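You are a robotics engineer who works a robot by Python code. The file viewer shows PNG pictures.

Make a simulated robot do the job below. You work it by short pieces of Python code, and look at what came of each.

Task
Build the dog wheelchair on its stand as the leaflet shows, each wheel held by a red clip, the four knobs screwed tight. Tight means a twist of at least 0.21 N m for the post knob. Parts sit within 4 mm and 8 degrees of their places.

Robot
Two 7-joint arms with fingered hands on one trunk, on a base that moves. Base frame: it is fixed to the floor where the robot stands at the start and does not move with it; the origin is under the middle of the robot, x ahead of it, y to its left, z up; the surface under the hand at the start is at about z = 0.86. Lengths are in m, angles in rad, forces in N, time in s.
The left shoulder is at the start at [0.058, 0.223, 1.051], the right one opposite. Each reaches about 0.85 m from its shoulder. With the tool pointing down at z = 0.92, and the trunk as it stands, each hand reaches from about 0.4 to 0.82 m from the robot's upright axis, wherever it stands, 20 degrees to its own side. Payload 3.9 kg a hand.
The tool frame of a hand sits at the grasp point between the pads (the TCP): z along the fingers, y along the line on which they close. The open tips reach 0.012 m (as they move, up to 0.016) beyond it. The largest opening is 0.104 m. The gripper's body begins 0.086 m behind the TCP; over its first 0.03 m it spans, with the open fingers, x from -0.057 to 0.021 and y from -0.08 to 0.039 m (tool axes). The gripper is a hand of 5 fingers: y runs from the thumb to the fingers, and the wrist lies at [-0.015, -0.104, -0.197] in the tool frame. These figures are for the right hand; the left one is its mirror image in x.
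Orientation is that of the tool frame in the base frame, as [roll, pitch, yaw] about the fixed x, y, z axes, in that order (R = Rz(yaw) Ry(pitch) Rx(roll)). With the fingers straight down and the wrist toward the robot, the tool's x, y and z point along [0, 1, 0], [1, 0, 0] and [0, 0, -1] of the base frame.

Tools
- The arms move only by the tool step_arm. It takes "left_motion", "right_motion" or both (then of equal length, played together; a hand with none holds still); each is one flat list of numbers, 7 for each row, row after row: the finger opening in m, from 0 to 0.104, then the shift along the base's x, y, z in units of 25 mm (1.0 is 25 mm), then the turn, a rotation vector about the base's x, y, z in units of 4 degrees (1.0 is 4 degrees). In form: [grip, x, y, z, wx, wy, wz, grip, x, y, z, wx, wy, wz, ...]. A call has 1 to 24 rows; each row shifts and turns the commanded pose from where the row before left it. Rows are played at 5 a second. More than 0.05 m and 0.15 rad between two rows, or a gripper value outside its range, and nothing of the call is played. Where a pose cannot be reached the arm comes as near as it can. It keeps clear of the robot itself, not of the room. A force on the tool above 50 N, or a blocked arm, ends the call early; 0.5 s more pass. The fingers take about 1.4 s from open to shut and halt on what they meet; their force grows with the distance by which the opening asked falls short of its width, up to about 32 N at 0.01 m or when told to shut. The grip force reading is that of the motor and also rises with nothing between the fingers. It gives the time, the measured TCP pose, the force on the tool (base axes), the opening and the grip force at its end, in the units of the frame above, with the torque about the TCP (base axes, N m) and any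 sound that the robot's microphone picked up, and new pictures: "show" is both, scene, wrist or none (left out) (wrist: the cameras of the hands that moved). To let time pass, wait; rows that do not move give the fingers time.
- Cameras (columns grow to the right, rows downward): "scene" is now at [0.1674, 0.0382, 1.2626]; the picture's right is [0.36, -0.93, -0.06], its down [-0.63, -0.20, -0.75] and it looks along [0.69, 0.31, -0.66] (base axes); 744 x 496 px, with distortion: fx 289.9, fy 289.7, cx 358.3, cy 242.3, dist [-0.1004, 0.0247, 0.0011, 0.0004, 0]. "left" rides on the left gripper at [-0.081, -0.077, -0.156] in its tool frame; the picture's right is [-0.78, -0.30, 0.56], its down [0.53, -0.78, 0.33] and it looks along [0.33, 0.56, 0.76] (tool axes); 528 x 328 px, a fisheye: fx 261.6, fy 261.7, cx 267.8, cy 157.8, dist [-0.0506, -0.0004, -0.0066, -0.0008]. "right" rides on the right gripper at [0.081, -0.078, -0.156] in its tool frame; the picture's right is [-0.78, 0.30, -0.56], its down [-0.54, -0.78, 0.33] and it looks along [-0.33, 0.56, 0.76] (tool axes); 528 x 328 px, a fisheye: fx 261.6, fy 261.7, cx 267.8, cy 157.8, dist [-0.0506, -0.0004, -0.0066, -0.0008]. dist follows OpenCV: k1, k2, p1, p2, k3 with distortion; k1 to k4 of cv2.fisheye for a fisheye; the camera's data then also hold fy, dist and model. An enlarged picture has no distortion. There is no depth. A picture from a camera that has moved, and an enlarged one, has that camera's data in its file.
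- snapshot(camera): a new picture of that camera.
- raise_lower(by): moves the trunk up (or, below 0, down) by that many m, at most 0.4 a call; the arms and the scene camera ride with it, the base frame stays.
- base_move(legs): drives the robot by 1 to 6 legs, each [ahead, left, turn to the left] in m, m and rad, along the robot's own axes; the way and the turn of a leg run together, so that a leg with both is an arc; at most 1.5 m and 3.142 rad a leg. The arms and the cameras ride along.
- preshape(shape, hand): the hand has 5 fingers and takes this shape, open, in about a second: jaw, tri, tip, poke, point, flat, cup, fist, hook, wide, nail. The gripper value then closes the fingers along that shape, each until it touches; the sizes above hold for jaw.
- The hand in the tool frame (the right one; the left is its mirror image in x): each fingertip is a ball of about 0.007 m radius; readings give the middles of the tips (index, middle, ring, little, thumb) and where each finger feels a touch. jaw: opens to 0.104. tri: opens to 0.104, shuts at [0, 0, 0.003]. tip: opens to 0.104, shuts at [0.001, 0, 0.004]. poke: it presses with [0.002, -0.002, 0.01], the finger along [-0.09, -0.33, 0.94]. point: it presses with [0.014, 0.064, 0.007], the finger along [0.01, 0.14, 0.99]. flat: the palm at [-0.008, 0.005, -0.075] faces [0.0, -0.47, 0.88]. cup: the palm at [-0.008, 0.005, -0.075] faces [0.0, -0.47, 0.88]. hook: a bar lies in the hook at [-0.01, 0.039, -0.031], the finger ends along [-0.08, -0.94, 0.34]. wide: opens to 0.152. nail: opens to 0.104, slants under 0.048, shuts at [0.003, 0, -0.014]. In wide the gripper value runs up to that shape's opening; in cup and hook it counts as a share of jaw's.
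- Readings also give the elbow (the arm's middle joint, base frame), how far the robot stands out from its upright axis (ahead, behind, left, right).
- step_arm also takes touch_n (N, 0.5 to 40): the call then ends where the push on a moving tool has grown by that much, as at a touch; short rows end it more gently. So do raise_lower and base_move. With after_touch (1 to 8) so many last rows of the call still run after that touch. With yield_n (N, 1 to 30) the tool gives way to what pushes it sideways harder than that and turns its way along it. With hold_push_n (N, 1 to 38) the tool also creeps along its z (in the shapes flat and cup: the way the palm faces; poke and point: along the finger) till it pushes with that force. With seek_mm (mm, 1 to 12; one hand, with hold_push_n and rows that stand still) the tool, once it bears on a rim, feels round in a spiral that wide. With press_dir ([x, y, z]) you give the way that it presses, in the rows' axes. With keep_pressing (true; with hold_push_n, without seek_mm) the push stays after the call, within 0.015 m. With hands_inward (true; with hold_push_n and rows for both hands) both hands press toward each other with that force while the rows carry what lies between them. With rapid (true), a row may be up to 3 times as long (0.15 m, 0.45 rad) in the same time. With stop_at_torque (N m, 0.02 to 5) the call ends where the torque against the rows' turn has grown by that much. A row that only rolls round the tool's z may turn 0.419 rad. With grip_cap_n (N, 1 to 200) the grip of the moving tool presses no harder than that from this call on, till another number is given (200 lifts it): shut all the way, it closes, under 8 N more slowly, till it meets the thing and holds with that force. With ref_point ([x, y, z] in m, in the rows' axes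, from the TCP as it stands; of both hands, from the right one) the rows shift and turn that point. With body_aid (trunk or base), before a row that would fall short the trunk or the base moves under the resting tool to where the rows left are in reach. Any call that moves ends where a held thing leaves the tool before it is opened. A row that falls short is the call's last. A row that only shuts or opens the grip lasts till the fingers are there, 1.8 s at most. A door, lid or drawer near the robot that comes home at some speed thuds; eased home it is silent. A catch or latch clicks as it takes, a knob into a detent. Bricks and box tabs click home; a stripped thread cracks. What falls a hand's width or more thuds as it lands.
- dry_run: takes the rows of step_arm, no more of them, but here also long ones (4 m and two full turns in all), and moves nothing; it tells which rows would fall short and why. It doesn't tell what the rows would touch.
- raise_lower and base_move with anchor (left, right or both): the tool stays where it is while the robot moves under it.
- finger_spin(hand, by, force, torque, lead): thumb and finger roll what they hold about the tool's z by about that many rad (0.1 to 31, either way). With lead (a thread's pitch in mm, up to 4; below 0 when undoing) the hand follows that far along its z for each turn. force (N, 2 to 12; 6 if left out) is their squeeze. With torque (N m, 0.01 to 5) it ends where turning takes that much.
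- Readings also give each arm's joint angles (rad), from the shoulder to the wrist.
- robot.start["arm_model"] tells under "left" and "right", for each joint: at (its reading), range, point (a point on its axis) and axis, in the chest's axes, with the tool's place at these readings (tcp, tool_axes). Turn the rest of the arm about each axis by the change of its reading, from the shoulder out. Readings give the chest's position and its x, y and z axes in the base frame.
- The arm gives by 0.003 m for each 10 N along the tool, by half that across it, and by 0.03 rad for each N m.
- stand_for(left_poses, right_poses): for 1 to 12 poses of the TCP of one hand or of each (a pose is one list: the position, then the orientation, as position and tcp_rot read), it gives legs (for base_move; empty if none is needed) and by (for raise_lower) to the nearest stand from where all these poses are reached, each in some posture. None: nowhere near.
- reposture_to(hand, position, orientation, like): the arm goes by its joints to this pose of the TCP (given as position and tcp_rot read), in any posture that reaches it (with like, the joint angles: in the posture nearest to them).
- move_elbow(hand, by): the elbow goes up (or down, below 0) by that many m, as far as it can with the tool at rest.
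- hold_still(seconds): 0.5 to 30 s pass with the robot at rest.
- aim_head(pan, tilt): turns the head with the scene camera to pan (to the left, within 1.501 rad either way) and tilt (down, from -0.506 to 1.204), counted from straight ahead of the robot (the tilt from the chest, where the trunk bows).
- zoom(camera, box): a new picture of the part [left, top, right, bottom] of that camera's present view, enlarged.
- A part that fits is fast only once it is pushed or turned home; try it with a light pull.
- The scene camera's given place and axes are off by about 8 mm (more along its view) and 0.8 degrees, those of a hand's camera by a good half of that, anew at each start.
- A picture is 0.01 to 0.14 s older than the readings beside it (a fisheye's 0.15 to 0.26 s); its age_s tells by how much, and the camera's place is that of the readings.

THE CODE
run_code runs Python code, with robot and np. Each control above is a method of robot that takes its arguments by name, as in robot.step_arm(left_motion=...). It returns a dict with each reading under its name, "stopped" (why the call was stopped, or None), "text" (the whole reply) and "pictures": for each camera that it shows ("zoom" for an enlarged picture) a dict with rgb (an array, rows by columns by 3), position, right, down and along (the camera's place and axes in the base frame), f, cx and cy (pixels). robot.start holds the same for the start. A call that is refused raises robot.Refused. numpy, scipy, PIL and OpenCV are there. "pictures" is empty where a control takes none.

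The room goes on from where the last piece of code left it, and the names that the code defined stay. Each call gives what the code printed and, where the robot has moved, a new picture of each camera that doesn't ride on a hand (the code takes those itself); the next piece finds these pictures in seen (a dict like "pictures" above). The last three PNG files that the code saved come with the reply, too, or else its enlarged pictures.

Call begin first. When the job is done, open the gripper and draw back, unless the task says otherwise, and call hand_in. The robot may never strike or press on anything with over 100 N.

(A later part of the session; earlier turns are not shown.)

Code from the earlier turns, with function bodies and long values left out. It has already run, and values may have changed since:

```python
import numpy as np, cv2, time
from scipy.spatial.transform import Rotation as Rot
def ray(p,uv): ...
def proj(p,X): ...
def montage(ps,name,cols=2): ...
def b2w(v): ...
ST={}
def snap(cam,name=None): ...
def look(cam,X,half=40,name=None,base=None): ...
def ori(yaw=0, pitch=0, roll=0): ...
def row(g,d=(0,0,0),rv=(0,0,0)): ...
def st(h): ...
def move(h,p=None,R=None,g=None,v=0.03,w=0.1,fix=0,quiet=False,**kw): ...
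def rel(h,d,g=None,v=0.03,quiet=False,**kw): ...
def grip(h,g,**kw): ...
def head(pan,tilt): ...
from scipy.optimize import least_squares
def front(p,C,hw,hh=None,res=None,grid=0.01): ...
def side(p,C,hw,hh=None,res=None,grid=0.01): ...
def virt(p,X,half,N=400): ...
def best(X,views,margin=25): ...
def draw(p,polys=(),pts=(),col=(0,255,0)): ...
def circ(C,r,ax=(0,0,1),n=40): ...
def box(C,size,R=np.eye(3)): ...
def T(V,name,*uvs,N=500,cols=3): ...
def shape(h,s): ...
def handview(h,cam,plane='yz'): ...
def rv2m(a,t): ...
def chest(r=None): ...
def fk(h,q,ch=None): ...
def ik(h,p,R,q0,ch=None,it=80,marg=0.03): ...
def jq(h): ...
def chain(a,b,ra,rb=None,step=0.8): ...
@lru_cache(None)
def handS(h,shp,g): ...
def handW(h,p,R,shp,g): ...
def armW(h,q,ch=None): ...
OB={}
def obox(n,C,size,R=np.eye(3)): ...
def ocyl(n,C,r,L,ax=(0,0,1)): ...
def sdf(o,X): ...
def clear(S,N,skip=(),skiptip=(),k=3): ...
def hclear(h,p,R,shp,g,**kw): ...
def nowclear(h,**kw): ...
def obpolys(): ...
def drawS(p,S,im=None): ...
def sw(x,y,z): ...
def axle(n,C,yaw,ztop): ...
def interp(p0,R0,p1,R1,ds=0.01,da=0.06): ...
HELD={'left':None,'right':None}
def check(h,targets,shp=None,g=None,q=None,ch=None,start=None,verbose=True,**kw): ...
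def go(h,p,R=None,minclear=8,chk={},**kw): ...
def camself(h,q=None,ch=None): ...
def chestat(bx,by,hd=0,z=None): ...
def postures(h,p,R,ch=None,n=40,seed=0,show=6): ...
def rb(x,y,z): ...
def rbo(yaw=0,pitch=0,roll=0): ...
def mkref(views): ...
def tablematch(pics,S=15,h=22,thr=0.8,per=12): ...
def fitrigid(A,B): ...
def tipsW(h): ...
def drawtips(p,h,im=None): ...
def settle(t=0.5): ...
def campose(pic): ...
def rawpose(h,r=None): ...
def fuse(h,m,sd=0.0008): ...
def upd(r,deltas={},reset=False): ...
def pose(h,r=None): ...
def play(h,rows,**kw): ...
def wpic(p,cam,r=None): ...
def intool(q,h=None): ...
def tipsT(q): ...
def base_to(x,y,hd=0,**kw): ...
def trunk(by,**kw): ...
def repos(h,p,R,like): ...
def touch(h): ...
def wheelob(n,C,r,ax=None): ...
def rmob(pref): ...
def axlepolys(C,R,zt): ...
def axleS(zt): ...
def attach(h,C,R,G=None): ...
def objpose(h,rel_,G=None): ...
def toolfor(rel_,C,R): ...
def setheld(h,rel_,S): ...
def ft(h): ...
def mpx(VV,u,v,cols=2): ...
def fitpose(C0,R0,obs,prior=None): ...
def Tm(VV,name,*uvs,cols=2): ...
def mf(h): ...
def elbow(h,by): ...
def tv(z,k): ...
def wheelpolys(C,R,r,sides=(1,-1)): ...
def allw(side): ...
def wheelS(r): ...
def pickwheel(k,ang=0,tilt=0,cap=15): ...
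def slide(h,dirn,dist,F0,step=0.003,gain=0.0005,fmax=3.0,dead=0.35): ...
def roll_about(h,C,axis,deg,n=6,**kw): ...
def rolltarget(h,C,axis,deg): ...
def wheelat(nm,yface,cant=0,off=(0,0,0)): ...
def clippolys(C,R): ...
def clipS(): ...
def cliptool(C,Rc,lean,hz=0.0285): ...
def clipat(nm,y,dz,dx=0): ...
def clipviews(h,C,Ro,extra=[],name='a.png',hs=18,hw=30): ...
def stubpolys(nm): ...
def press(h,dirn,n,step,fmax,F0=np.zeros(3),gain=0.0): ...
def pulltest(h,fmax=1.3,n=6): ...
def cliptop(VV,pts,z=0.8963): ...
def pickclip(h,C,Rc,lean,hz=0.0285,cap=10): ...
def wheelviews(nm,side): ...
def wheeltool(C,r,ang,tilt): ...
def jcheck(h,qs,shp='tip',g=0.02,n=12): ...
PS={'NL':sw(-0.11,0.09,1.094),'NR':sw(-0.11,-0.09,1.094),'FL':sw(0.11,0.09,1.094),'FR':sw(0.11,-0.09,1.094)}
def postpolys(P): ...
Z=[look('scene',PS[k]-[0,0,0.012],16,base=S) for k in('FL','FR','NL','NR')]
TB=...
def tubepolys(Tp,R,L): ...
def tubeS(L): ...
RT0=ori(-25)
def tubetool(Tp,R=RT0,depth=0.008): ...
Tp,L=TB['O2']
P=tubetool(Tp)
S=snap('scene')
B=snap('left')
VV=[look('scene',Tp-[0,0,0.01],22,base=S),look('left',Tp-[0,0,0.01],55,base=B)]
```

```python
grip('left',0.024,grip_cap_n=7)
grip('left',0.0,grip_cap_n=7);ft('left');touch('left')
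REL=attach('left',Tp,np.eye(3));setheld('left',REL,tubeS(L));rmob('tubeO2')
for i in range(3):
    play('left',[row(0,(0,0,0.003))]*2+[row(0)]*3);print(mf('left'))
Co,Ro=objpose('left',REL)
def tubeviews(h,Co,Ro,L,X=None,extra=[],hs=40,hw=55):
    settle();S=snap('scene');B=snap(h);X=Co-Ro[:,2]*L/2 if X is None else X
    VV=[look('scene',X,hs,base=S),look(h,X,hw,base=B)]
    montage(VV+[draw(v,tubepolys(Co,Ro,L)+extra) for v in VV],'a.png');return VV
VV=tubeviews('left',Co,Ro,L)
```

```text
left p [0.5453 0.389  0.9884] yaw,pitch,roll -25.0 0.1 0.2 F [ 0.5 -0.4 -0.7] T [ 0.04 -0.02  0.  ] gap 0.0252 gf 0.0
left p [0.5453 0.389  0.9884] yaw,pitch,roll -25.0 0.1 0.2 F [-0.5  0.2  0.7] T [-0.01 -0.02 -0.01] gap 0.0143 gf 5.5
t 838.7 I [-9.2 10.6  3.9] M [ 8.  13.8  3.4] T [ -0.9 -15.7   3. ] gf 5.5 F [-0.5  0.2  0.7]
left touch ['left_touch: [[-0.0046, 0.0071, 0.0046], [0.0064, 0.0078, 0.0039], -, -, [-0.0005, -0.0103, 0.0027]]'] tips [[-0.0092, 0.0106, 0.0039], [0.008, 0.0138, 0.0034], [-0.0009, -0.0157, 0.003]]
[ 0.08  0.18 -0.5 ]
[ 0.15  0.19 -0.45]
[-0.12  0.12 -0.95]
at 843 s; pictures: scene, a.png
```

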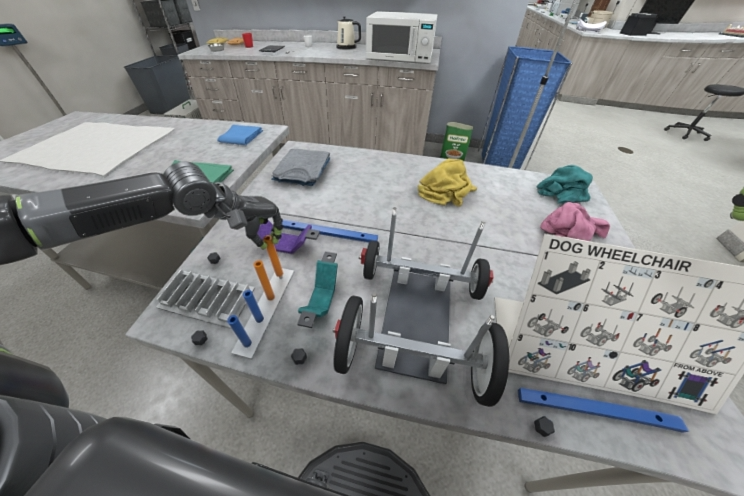

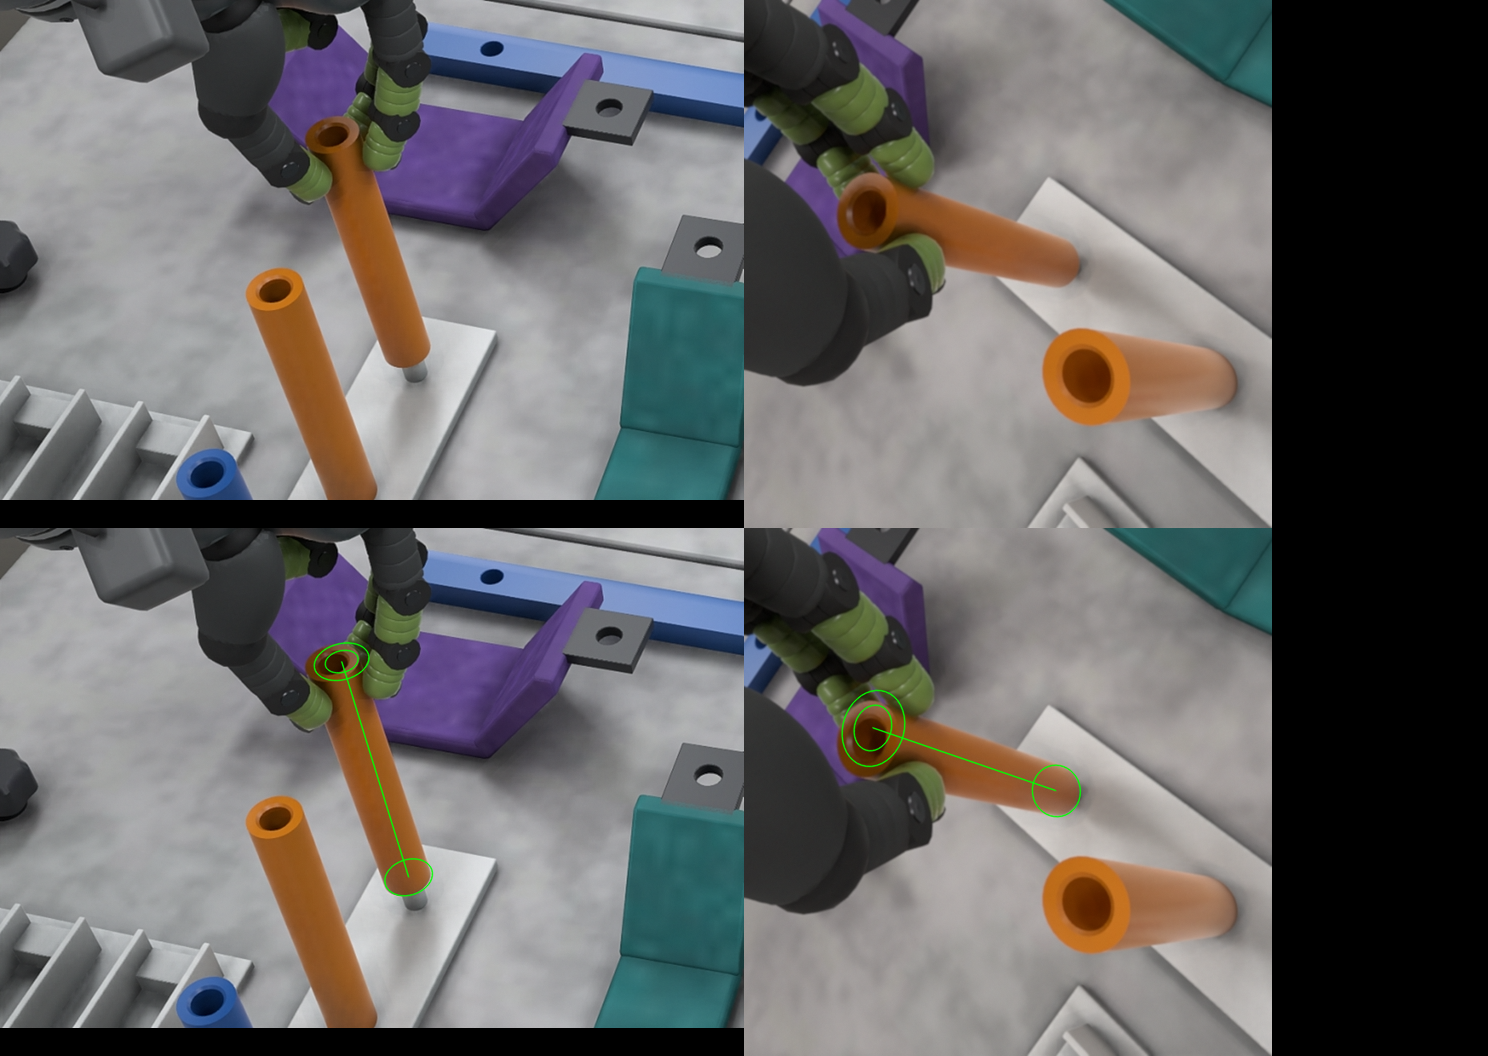

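```python
play('left',[row(0,RT0[:,1]*0.002+[0,0,0.004])]+[row(0)]*3);print(mf('left'))
for i in range(4):
    play('left',[row(0,(0,0,0.006))]*3+[row(0)]*3);print(mf('left'))
p,R=pose('left');move('left',[p[0],p[1],1.26],RT0)
ocyl('pegO2',[0.5472,0.3892,0.89],0.005,0.05)
P,R=toolfor(REL,PS['FR']+[0,0,L+0.015],np.eye(3))
go('left',[P[0],P[1],1.26],R);go('left',P,R,v=0.01)
head(0.0,0.6)
Co,Ro=objpose('left',REL)
VV=tubeviews('left',Co,Ro,L,X=Co-[0,0,0.075],extra=postpolys(PS['FR']),hs=52,hw=55);ft('left')
```

```text
[-0.39  0.22 -0.61]
[ 0.02  0.11 -0.77]
[ 0.04  0.19 -0.88]
[-0.03  0.24 -0.57]
[-0.5  -0.03 -0.62]
left p [0.5472 0.3883 1.2605] yaw,pitch,roll -24.9 -0.3 -0.1 F [-1.3 -0.9 -1.4] T [-0.03  0.01  0.01] gap 0.014 gf 7.2
left p [ 0.6251 -0.0596  1.2592] yaw,pitch,roll -25.4 0.3 0.1 F [ 0.2  0.  -1.3] T [ 0.01 -0.    0.  ] gap 0.0122 gf 7.0
left p [ 0.6254 -0.059   1.2312] yaw,pitch,roll -24.9 -0.1 0.3 F [ 0.5 -1.4 -1. ] T [0.01 0.03 0.02] gap 0.0122 gf 6.9
t 857.7 I [-9.5  9.8  4.9] M [ 9.4 12.9  4.5] T [ -0.6 -15.2   3.3] gf 7.1 F [ 0.4 -0.  -0.2]
at 858 s; pictures: scene, a.png
```

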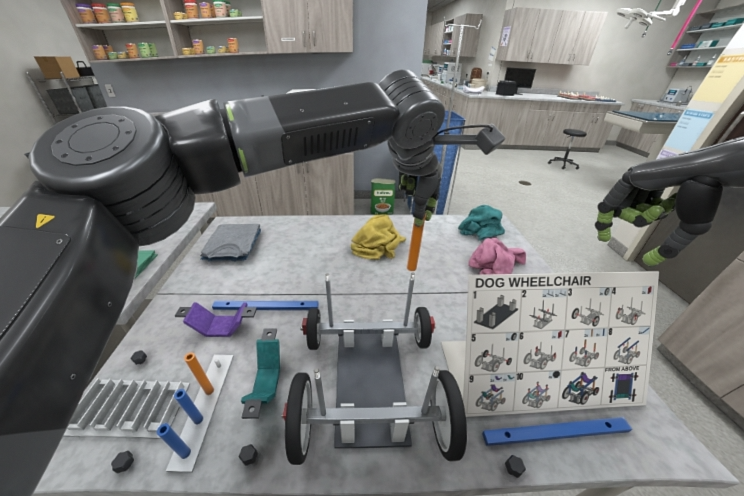

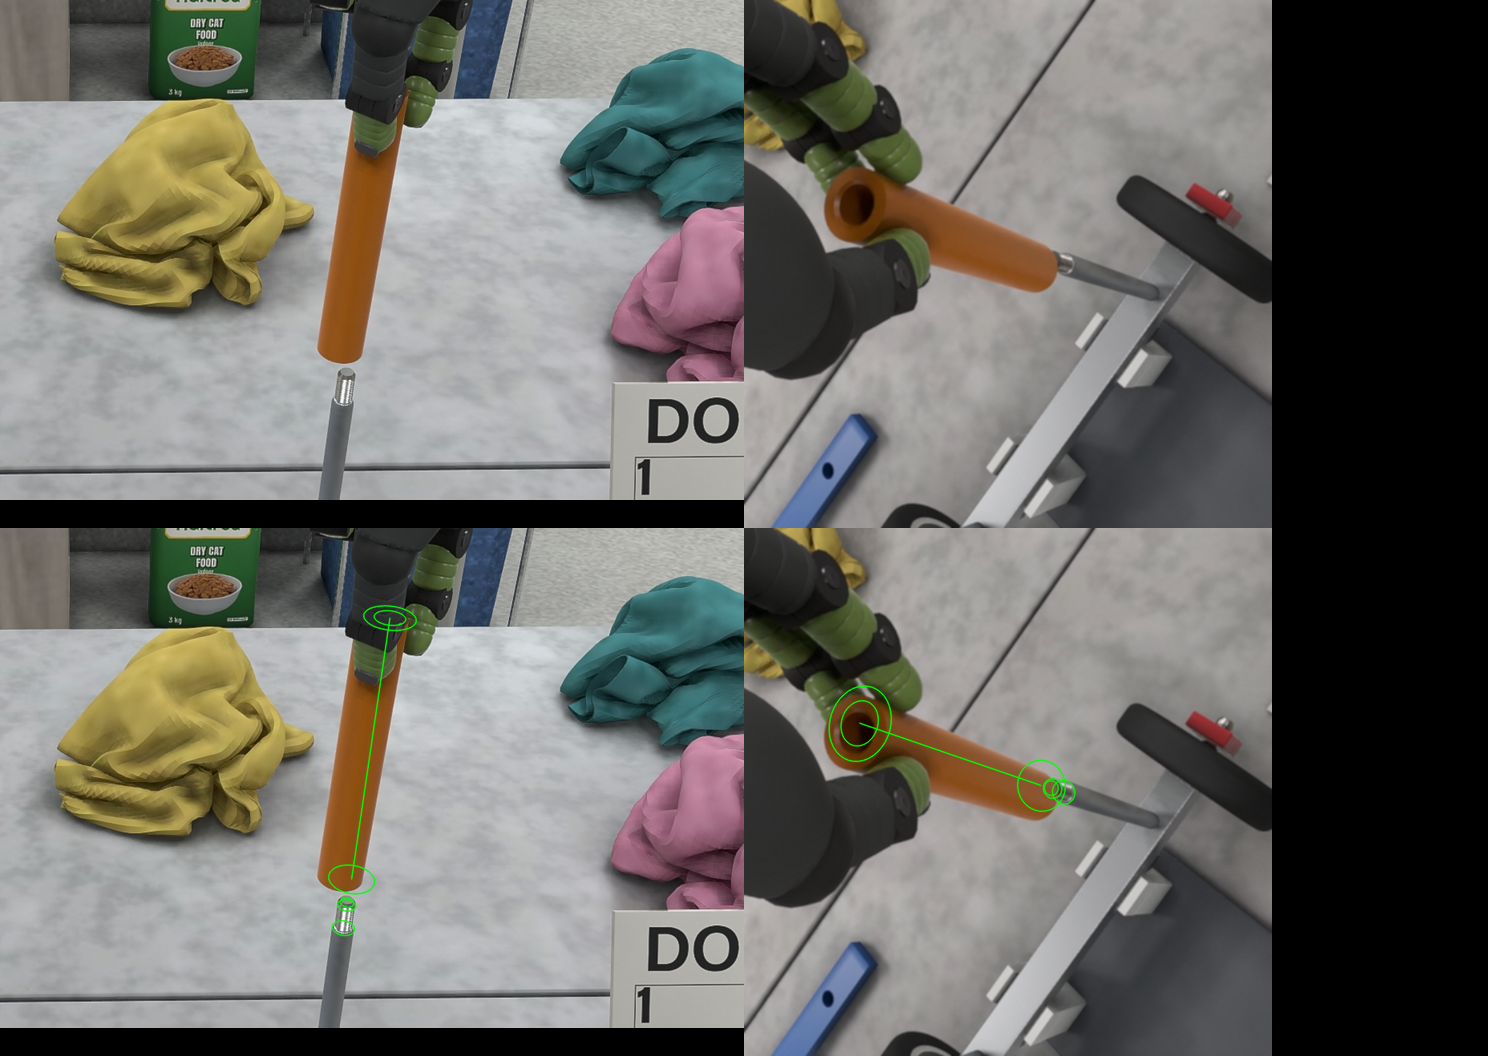

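```python
def colmask(im,col):
    hsv=cv2.cvtColor(cv2.GaussianBlur(im,(0,0),0.7),cv2.COLOR_RGB2HSV).astype(int);H,S_,V_=hsv[...,0],hsv[...,1],hsv[...,2]
    if col=='O': m=(H>=5)&(H<=18)&(S_>105)
    if col=='B': m=(H>=100)&(H<=118)&(S_>85)
    return m.astype(np.uint8)
def fittube(VV,Co,Ro,L,col,show='b.png',lo=0.028):
    data=[]
    for v in VV:
        m=colmask(v['rgb'],col);n,lab=cv2.connectedComponents(m)
        us=proj(v,Co-np.linspace(0.3,0.9,20)[:,None]*L*Ro[:,2]).round().astype(int);us=us[(us[:,0]>=0)&(us[:,1]>=0)&(us[:,0]<m.shape[1])&(us[:,1]<m.shape[0])]
        ks=lab[us[:,1],us[:,0]];k=np.bincount(ks[ks>0]).argmax()
        c=max(cv2.findContours((lab==k).astype(np.uint8),cv2.RETR_EXTERNAL,cv2.CHAIN_APPROX_NONE)[0],key=len)[:,0,:].astype(float)[::2]
        c=c[(c[:,0]>2)&(c[:,1]>2)&(c[:,0]<m.shape[1]-3)&(c[:,1]<m.shape[0]-3)]
        d=ray(v,c);o=v['position'];a=Ro[:,2]
        # closest approach to axis
        w=o-Co;b=d@a;t=(b*(w@a)-d@w)/(1-b*b);s=-((w+d*t[:,None])@a)
        keep=s>lo;data.append((o,d[keep],t[keep],c[keep]))
    def mk(x):
        T_=Co+[x[0],x[1],x[4]];B_=Co-Ro[:,2]*L+[x[2],x[3],x[4]];a=(T_-B_)/np.linalg.norm(T_-B_);return T_,a
    def f(x):
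        T_,a=mk(x);o_=('cyl',T_-a*L/2,(0.01+x[5],L/2),a);e=[]
        for o,d,t,c in data:
            tt=t[:,None]+np.linspace(-0.03,0.03,121);X=o+d[:,None,:]*tt[...,None]
            e.append(sdf(o_,X.reshape(-1,3)).reshape(tt.shape).min(1)*1000)
        return np.concatenate(e+[[x[4]*1000*2,x[5]*1000*3]])
    s=least_squares(f,np.zeros(6),x_scale=0.001,diff_step=None,loss='soft_l1',f_scale=0.7)
    s=least_squares(f,s.x,x_scale=0.001,loss='cauchy',f_scale=0.3)
    T_,a=mk(s.x);R=Rot.align_vectors([a],[[0,0,1]])[0].as_matrix()
    print('tube d(top xy, bottom xy, z, r) mm',(s.x*1000).round(1),'tilt',np.degrees(a[:2]).round(1),'res',np.median(np.abs(s.fun)).round(2))
    if show:
        ims=[]
        for v,dd in zip(VV,data):
            im=draw(v,tubepolys(T_,R,L))
            for u in dd[3].astype(int): im[u[1],u[0]]=(255,0,255)
            ims.append(im)
        montage(ims,show)
    return T_,R
Cn,Rn=fittube(VV,Co,Ro,L,'O');print(Cn,Cn-Rn[:,2]*L-PS['FR'])
```

```text
tube d(top xy, bottom xy, z, r) mm [ 0.7  2.8  0.3  5.2  0.5 -0.6] tilt [ 0.4 -1.3] res 0.12
[ 0.6276 -0.0564  1.2392] [-0.001   0.005   0.0152]
at 858 s; pictures: b.png
```

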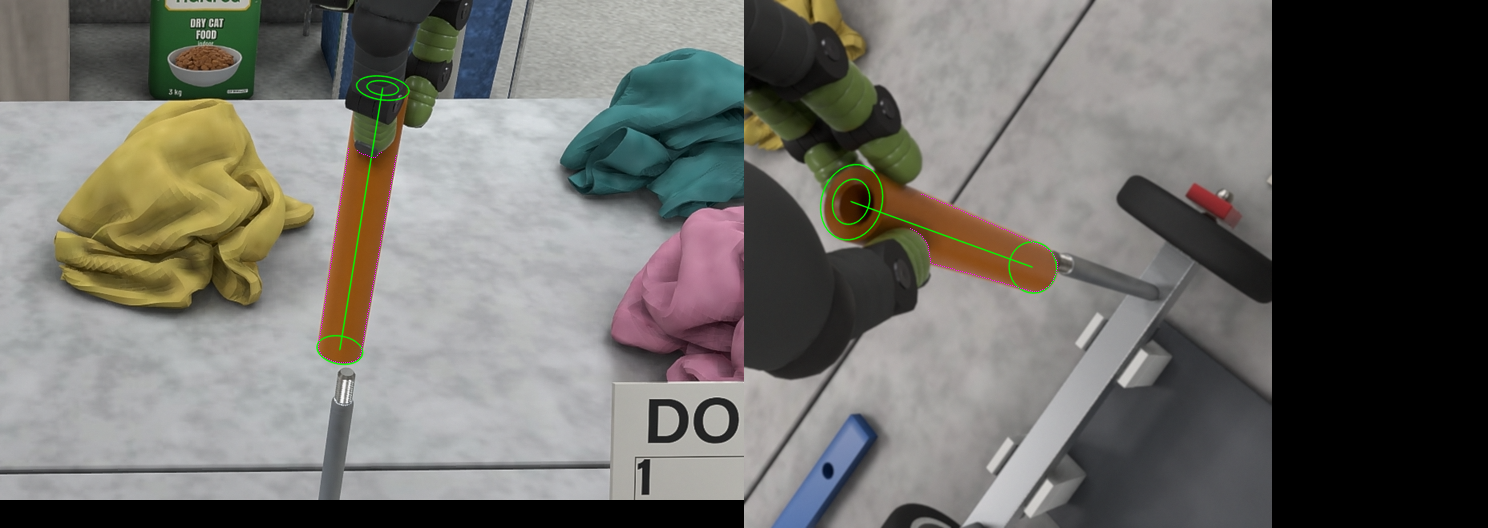

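```python
def aimtube(h,Cn,Rn,L,Ptip,gap):
    global REL
    REL=attach(h,Cn,Rn);P,R=toolfor(REL,Ptip+[0,0,L+gap],np.eye(3))
    move(h,P,R,v=0.005,w=0.02,quiet=True)
    return objpose(h,REL)
Co,Ro=aimtube('left',Cn,Rn,L,PS['FR'],0.005)
VV=tubeviews('left',Co,Ro,L,X=Co-[0,0,0.085],extra=postpolys(PS['FR']),hs=45,hw=50)
Cn,Rn=fittube(VV,Co,Ro,L,'O',show=None);print(Cn,Cn-Rn[:,2]*L-PS['FR'],mf('left'))
```

```text
tube d(top xy, bottom xy, z, r) mm [ 1.6  1.5  1.6 -3.9 -1.2 -0.5] tilt [-0.4  2.4] res 0.12
[ 0.6294 -0.0564  1.2282] [ 0.0024 -0.0035  0.0043] [ 0.29  0.1  -0.39]
at 860 s; pictures: scene, a.png
```

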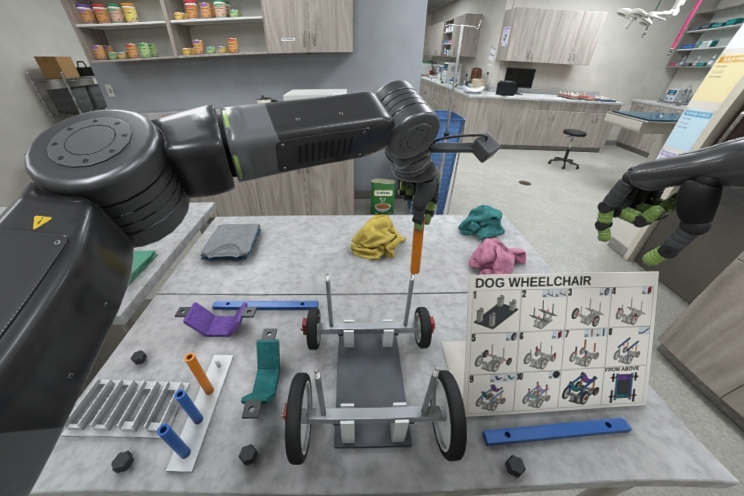

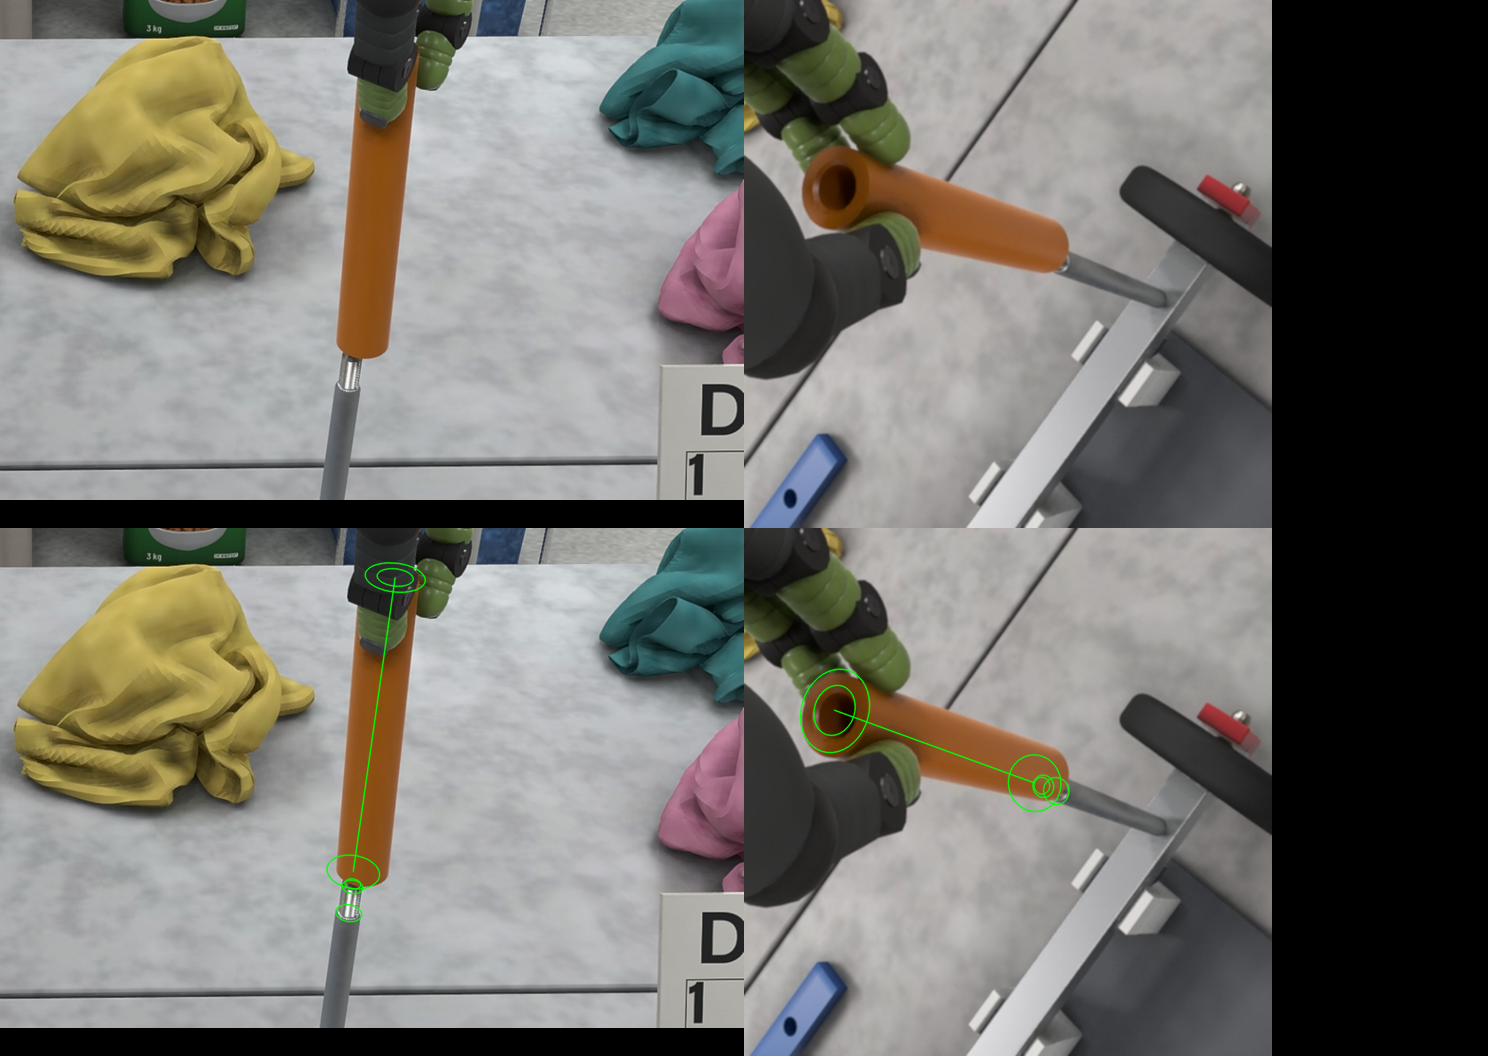

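```python
for i in range(4):
    VV=tubeviews('left',Co,Ro,L,X=Co-[0,0,0.085],extra=postpolys(PS['FR']),hs=45,hw=50)
    Cn,Rn=fittube(VV,Co,Ro,L,'O',show=None);print(Cn,Cn-Rn[:,2]*L-PS['FR'],mf('left'));ft('left')
touch('left')
```

```text
tube d(top xy, bottom xy, z, r) mm [ 1.6  1.5  1.5 -3.8 -1.  -0.5] tilt [-0.3  2.4] res 0.12
[ 0.6293 -0.0565  1.2284] [ 0.0024 -0.0035  0.0045] [ 0.2  -0.09 -0.87]
t 860.4 I [-8.2 10.   3.2] M [ 9.4 12.9  4.5] T [ -0.6 -15.2   3.3] gf 7.5 F [-0.6 -0.2 -0.7]
tube d(top xy, bottom xy, z, r) mm [ 1.6  1.5  1.3 -3.9 -1.  -0.5] tilt [-0.2  2.4] res 0.12
[ 0.6294 -0.0565  1.2284] [ 0.0022 -0.0035  0.0045] [ 0.38  0.29 -0.71]
t 860.9 I [-8.2 10.   3.2] M [ 9.4 12.9  4.5] T [ -0.6 -15.2   3.3] gf 6.7 F [-0.2 -0.7 -1.7]
tube d(top xy, bottom xy, z, r) mm [ 1.2  1.1  1.3 -3.8 -2.5 -0.5] tilt [-0.4  2.2] res 0.11
[ 0.6289 -0.0568  1.2269] [ 0.0021 -0.0035  0.003 ] [ 0.16  0.1  -1.02]
t 861.5 I [-8.2 11.7  2.9] M [ 9.4 12.9  4.5] T [ -1.5 -15.1   1.9] gf 7.1 F [-0.4  0.5 -0.5]
tube d(top xy, bottom xy, z, r) mm [ 1.7  0.8 -0.5 -3.4 -6.3 -0.5] tilt [0.6 1.9] res 0.11
[ 0.6295 -0.0572  1.223 ] [ 0.0003 -0.0031 -0.0009] [-0.16 -0.07 -0.88]
t 862.0 I [-8.2 11.7  2.9] M [ 9.4 12.9  4.5] T [ -1.5 -15.1   1.9] gf 7.0 F [-0.6 -0.3 -0.8]
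left touch ['left_touch: [[-0.004, 0.0082, 0.0027], [0.0066, 0.0108, 0.0042], -, -, [0.0, -0.0091, 0.0033]]'] tips [[-0.0082, 0.0117, 0.0029], [0.0094, 0.0129, 0.0045], [-0.0015, -0.0151, 0.0019]]
at 862 s; pictures: scene, a.png
```

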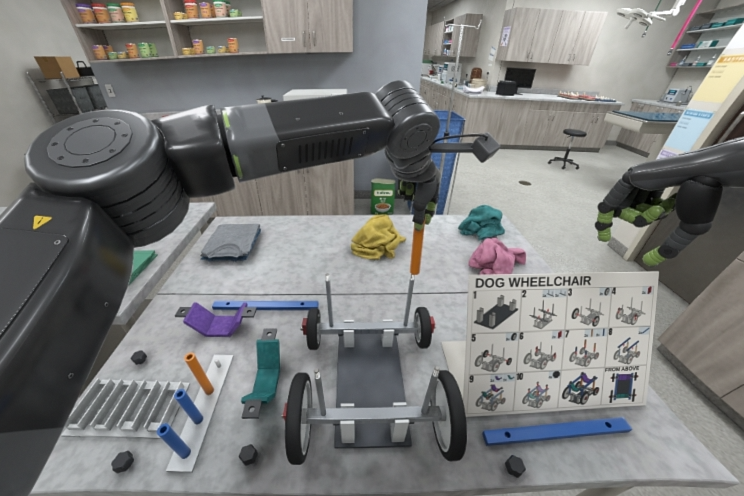

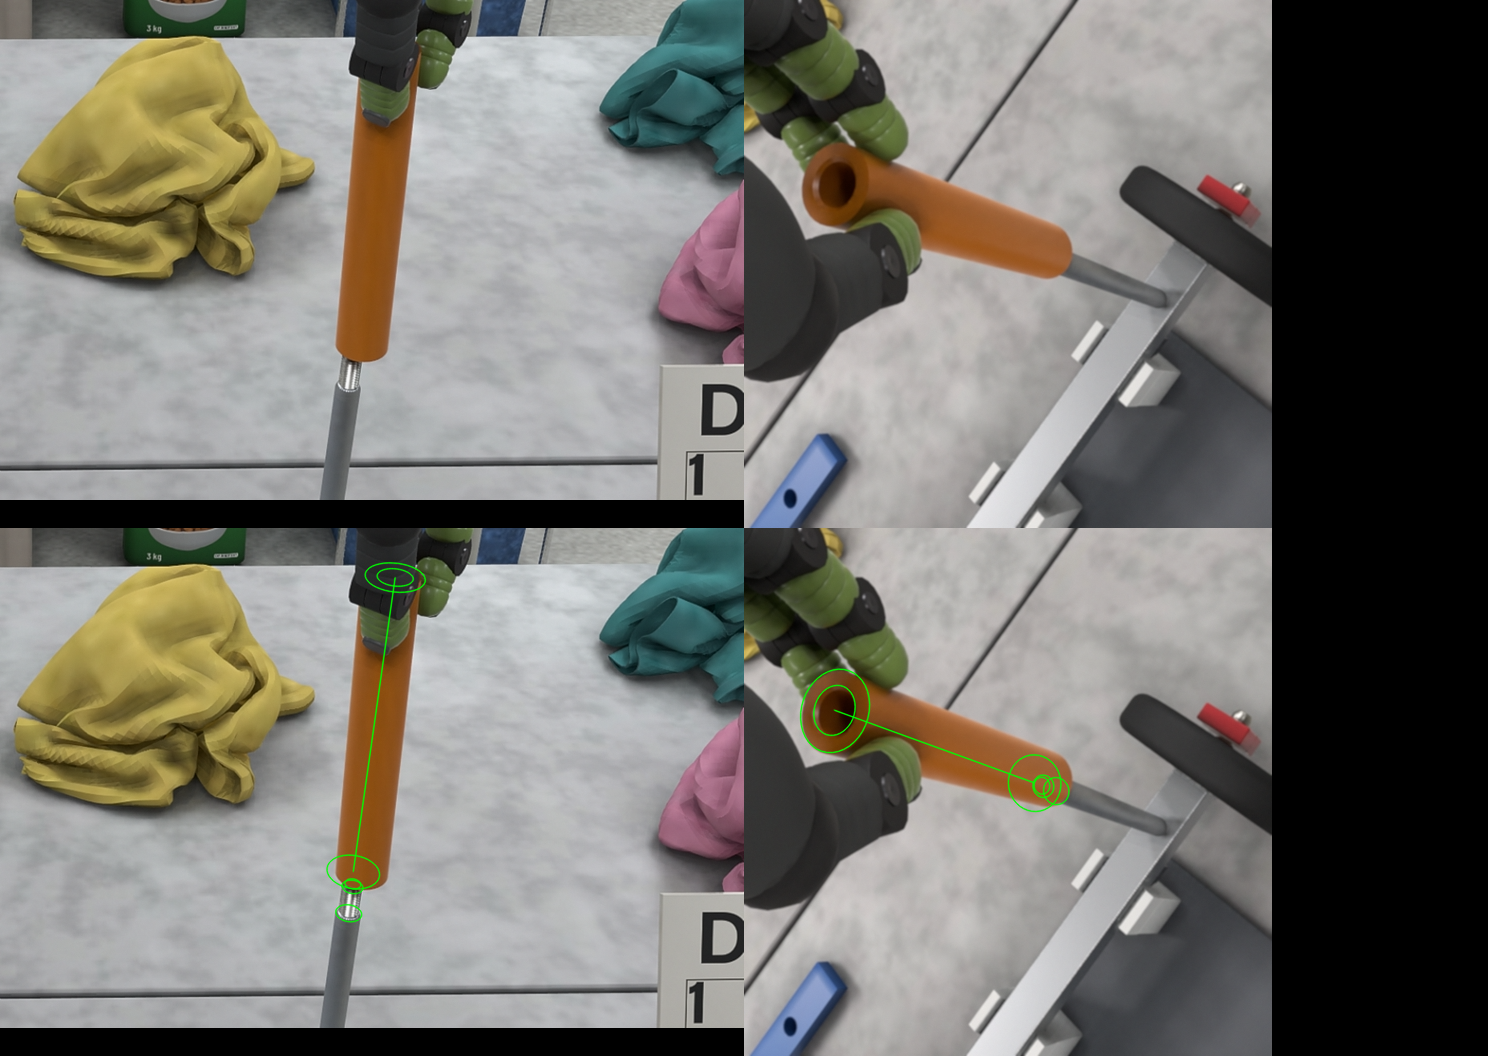

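```python
play('left',[row(0,(-0.001,0.0032,0))]+[row(0)]*3)
for i in range(5):
    play('left',[row(0,(0,0,-0.003))]+[row(0)]*3);F=mf('left');print(F)
    if F[2]>0.8: break
Co,Ro=objpose('left',REL)
VV=tubeviews('left',Co,Ro,L,X=Co-[0,0,0.085],extra=postpolys(PS['FR']),hs=45,hw=50)
Cn,Rn=fittube(VV,Co,Ro,L,'O',show=None);print(Cn,Cn-Rn[:,2]*L-PS['FR'],mf('left'));ft('left')
```

```text
[ 0.23  0.05 -1.11]
[ 0.57 -0.01 -0.97]
[ 0.49 -0.08 -0.78]
[ 0.03  0.34 -0.89]
[ 0.52 -0.05 -0.72]
tube d(top xy, bottom xy, z, r) mm [-0.7  0.1 -2.8 -3.8  1.  -0.7] tilt [0.6 1.8] res 0.09
[ 0.6269 -0.0532  1.216 ] [-0.0021  0.0012 -0.0079] [-0.29  0.25 -0.61]
t 868.2 I [-8.1 11.   4.1] M [ 9.1 14.7  3.4] T [ -0.6 -15.1   1.6] gf 6.9 F [-0.1 -0.4 -0.5]
at 868 s; pictures: scene, a.png
```

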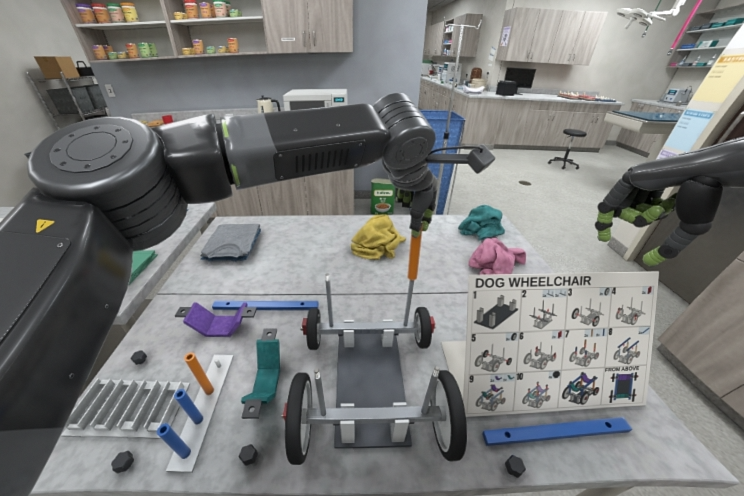

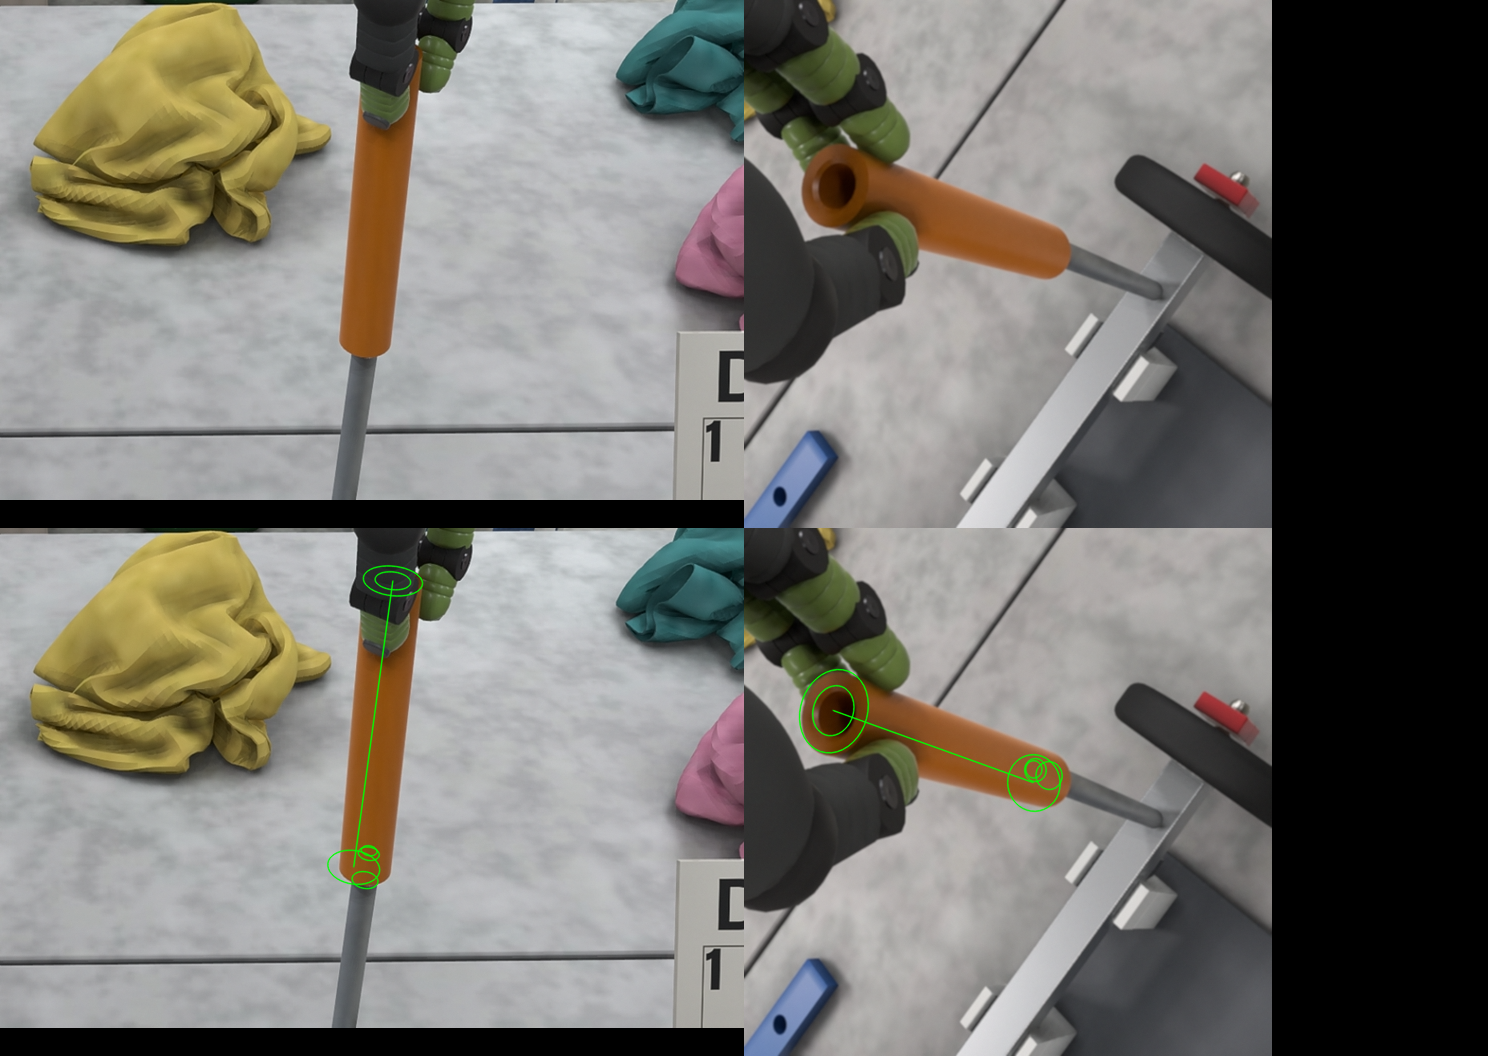

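```python
def lower_tube(h,Cn,Ptip,zend=1.061):
    d=(Ptip-Cn)[:2];z=Cn[2];off=Cn-pose(h)[0]
    play(h,[row(0,(d[0]/3,d[1]/3,-0.002))]*3+[row(0)]*3);print(mf(h))
    for i in range(40):
        z=(pose(h)[0]+off)[2];F=mf(h);c=np.clip(np.where(np.abs(F[:2])>0.6,F[:2]*0.0005,0),-0.001,0.001)
        rem=z-zend
        s=0.004 if z>1.195-(0.13-L) else 0.02
        if rem<0.03: s=min(0.01,max(0.0015,rem-0.003))
        n=int(np.ceil(s/0.005))
        play(h,[row(0,(c[0]/n,c[1]/n,-s/n))]*n+[row(0)]*3);F=mf(h);print('  top z %.4f'%(pose(h)[0]+off)[2],F)
        if F[2]>0.6 or rem<-0.005: break
lower_tube('left',Cn,PS['FR'])
Co=np.r_[PS['FR'][:2],1.061];Ro=np.eye(3)
VV=tubeviews('left',Co,Ro,L,X=Co-[0,0,0.06],extra=postpolys(PS['FR']),hs=45,hw=60)
```

```text
[ 0.05 -0.04 -0.69]
  top z 1.2059 [-0.08 -0.07 -0.61]
  top z 1.2018 [-0.19 -0.   -0.84]
  top z 1.1976 [ 0.47 -0.07 -0.74]
  top z 1.1933 [ 0.27  0.15 -0.64]
  top z 1.1733 [-0.11 -0.25 -0.55]
  top z 1.1532 [-0.08  0.27 -0.36]
  top z 1.1334 [-0.33  0.04 -0.42]
  top z 1.1135 [-0.16  0.18 -0.48]
  top z 1.0937 [ 0.31  0.54 -0.5 ]
  top z 1.0740 [-0.12  0.12 -0.37]
  top z 1.0642 [ 0.19  0.16 -0.39]
  top z 1.0628 [-0.24 -0.41 -1.09]
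  top z 1.0616 [-0.4  -0.25 -0.37]
  top z 1.0601 [0.1  0.22 1.34]
at 886 s; pictures: scene, a.png
```

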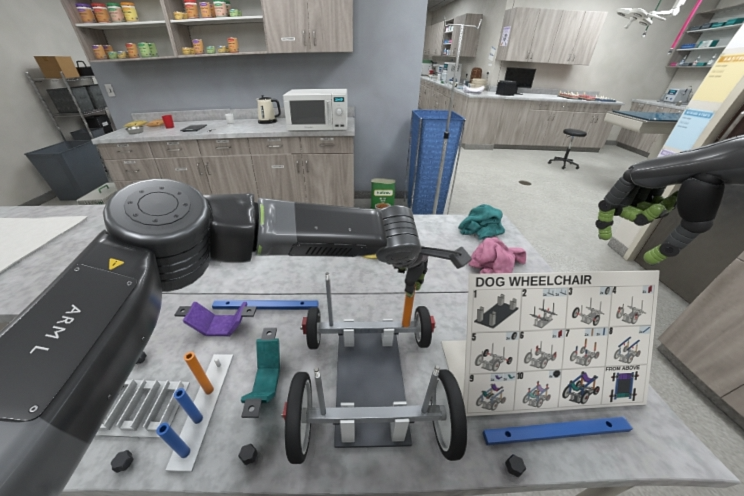

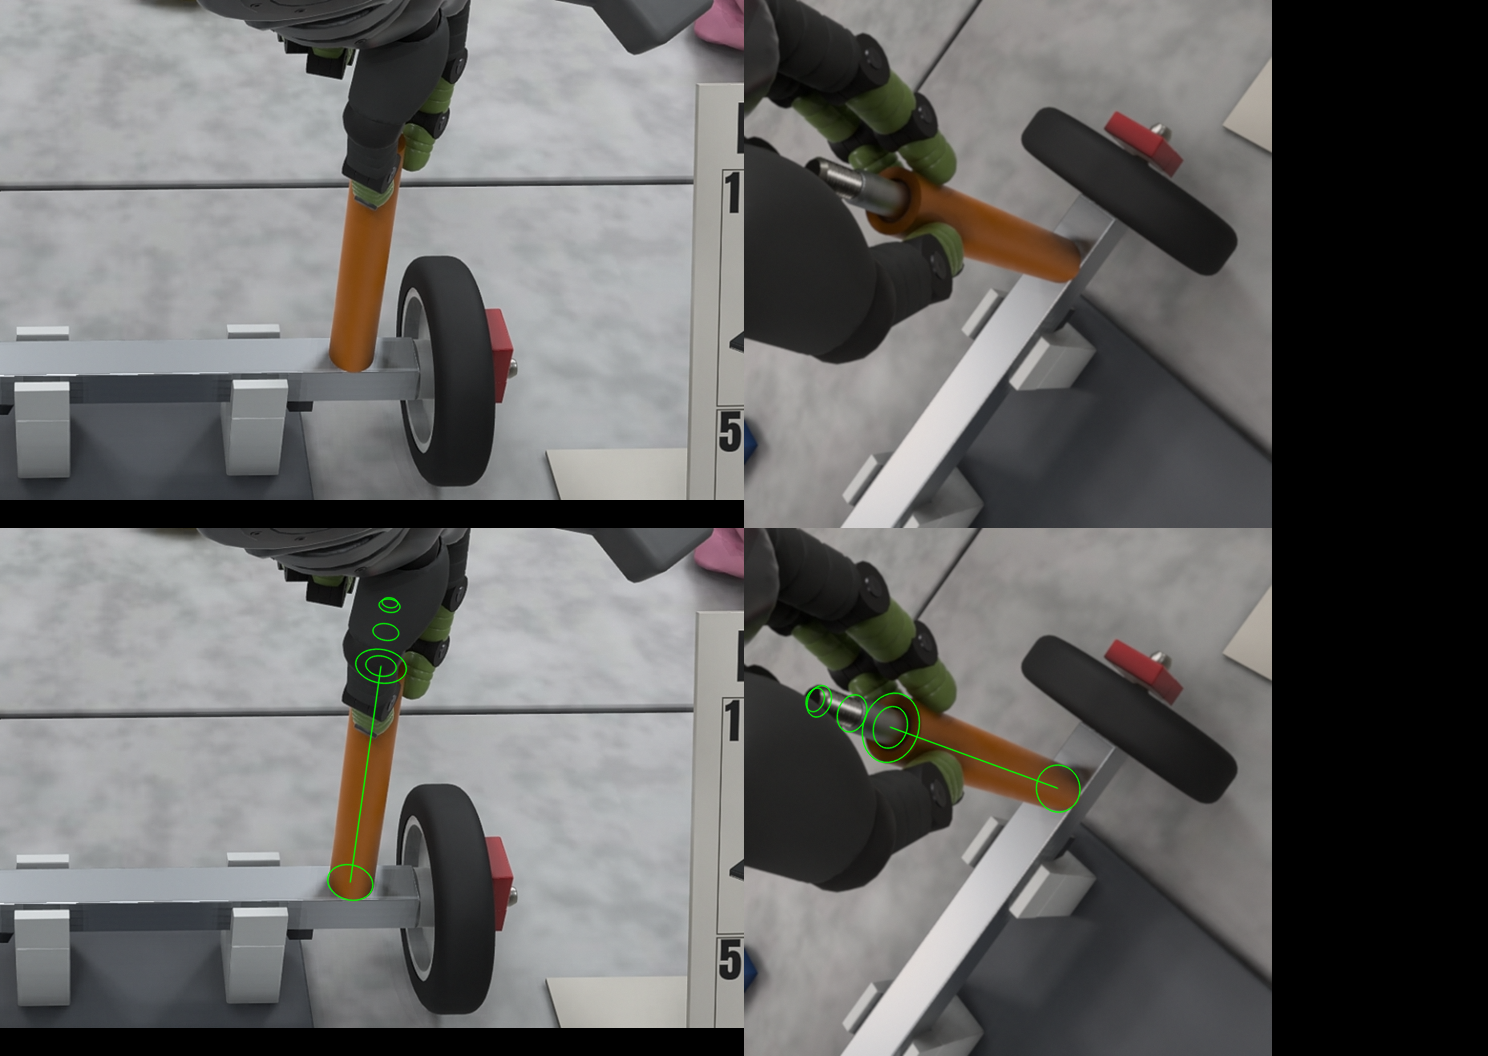

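```python
def release_tube(h,nm,L):
    grip(h,0.042);HELD[h]=None
    rel(h,(0,0,0.06),v=0.012,quiet=True);p,R=pose(h);move(h,[p[0],p[1],1.2],R,quiet=True)
    ocyl('tube'+nm,np.r_[PS[nm][:2],1.061-L/2],0.01,L)
def fetch_tube(h,k,nm,R0=RT0):
    global REL,L
    Tp,L=TB[k];P=Tp-[0,0,0.008]+R0@np.array([0,0.001,0])
    go(h,[P[0],P[1],1.2],R0,quiet=True)
    go(h,P+[0,0,0.03],R0,quiet=True)
    go(h,P,R0,v=0.008,chk=dict(skip=('tube'+k,)),minclear=5)
    grip(h,0.026,grip_cap_n=7);grip(h,0.0,grip_cap_n=7);ft(h)
    assert 0.009<ST[h+'_finger_gap']<0.022
    REL=attach(h,Tp,np.eye(3));setheld(h,REL,tubeS(L));rmob('tube'+k)
    for i in range(4):
        play(h,[row(0,(0,0,0.003 if i==0 else 0.006))]*3+[row(0)]*3);F=mf(h);print(F);assert np.linalg.norm(F)<3
    ocyl('peg'+k,[Tp[0],Tp[1],0.89],0.005,0.05)
    zc=1.13+L
    move(h,[P[0],P[1],zc],R0,quiet=True)
    P,R=toolfor(REL,PS[nm]+[0,0,L+0.012],np.eye(3))
    go(h,[P[0],P[1],zc],R,quiet=True);go(h,P,R,v=0.01,minclear=4)
def seetube(h,nm,col):
    global REL
    Co,Ro=objpose(h,REL)
    VV=tubeviews(h,Co,Ro,L,X=Co-[0,0,0.65*L],extra=postpolys(PS[nm]),hs=45 if nm[0]=='F' else 55,hw=50)
    Cn,Rn=fittube(VV,Co,Ro,L,col,show=None);e=Cn-Rn[:,2]*L-PS[nm];print(' top',Cn,'mouth-tip',(e*1000).round(1),mf(h))
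    montage(VV+[draw(v,tubepolys(Cn,Rn,L)+postpolys(PS[nm])) for v in VV],'a.png')
    Cn[2]=Co[2];REL=attach(h,Cn,Rn)
    return Cn,Rn,e
release_tube('left','FR',L)
fetch_tube('left','O1','FL')
Cn,Rn,e=seetube('left','FL','O')
```

```text
left p [ 0.6263 -0.0612  1.0509] yaw,pitch,roll -25.0 1.0 -0.7 F [-0.5  0.2 -1. ] T [ 0.01 -0.01  0.01] gap 0.0422 gf 0.0
left p [0.4856 0.3879 0.9883] yaw,pitch,roll -25.0 0.3 -0.3 F [0.4 0.2 0.7] T [0.   0.   0.02] gap 0.0422 gf 0.0
left p [0.4856 0.3879 0.9883] yaw,pitch,roll -25.0 0.3 -0.3 F [-0.1  0.3 -0.4] T [-0.04  0.02  0.05] gap 0.0269 gf 0.0
left p [0.4856 0.3879 0.9883] yaw,pitch,roll -25.0 0.3 -0.3 F [-0.2 -0.  -0.3] T [ 0.01 -0.   -0.03] gap 0.0139 gf 4.6
t 901.8 I [-7.5 12.1  4.1] M [ 8.7 11.5  4. ] T [ -1.2 -16.    2.7] gf 4.6 F [-0.2 -0.  -0.3]
[-0.04 -0.09 -1.  ]
[-0.03 -0.37 -0.86]
[-0.15 -0.09 -0.83]
[-0.15  0.11 -0.56]
left p [0.6246 0.1223 1.2284] yaw,pitch,roll -24.8 0.1 -0.1 F [ 0.9 -0.4  0.1] T [-0.01  0.   -0.02] gap 0.0122 gf 6.4
tube d(top xy, bottom xy, z, r) mm [ 0.7  0.7 -1.   2.1  1.8 -0.6] tilt [ 0.8 -0.9] res 0.1
 top [0.6241 0.1233 1.2379] mouth-tip [-1.5  3.7 13.9] [-0.   -0.01 -0.35]
at 915 s; pictures: scene, a.png
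```

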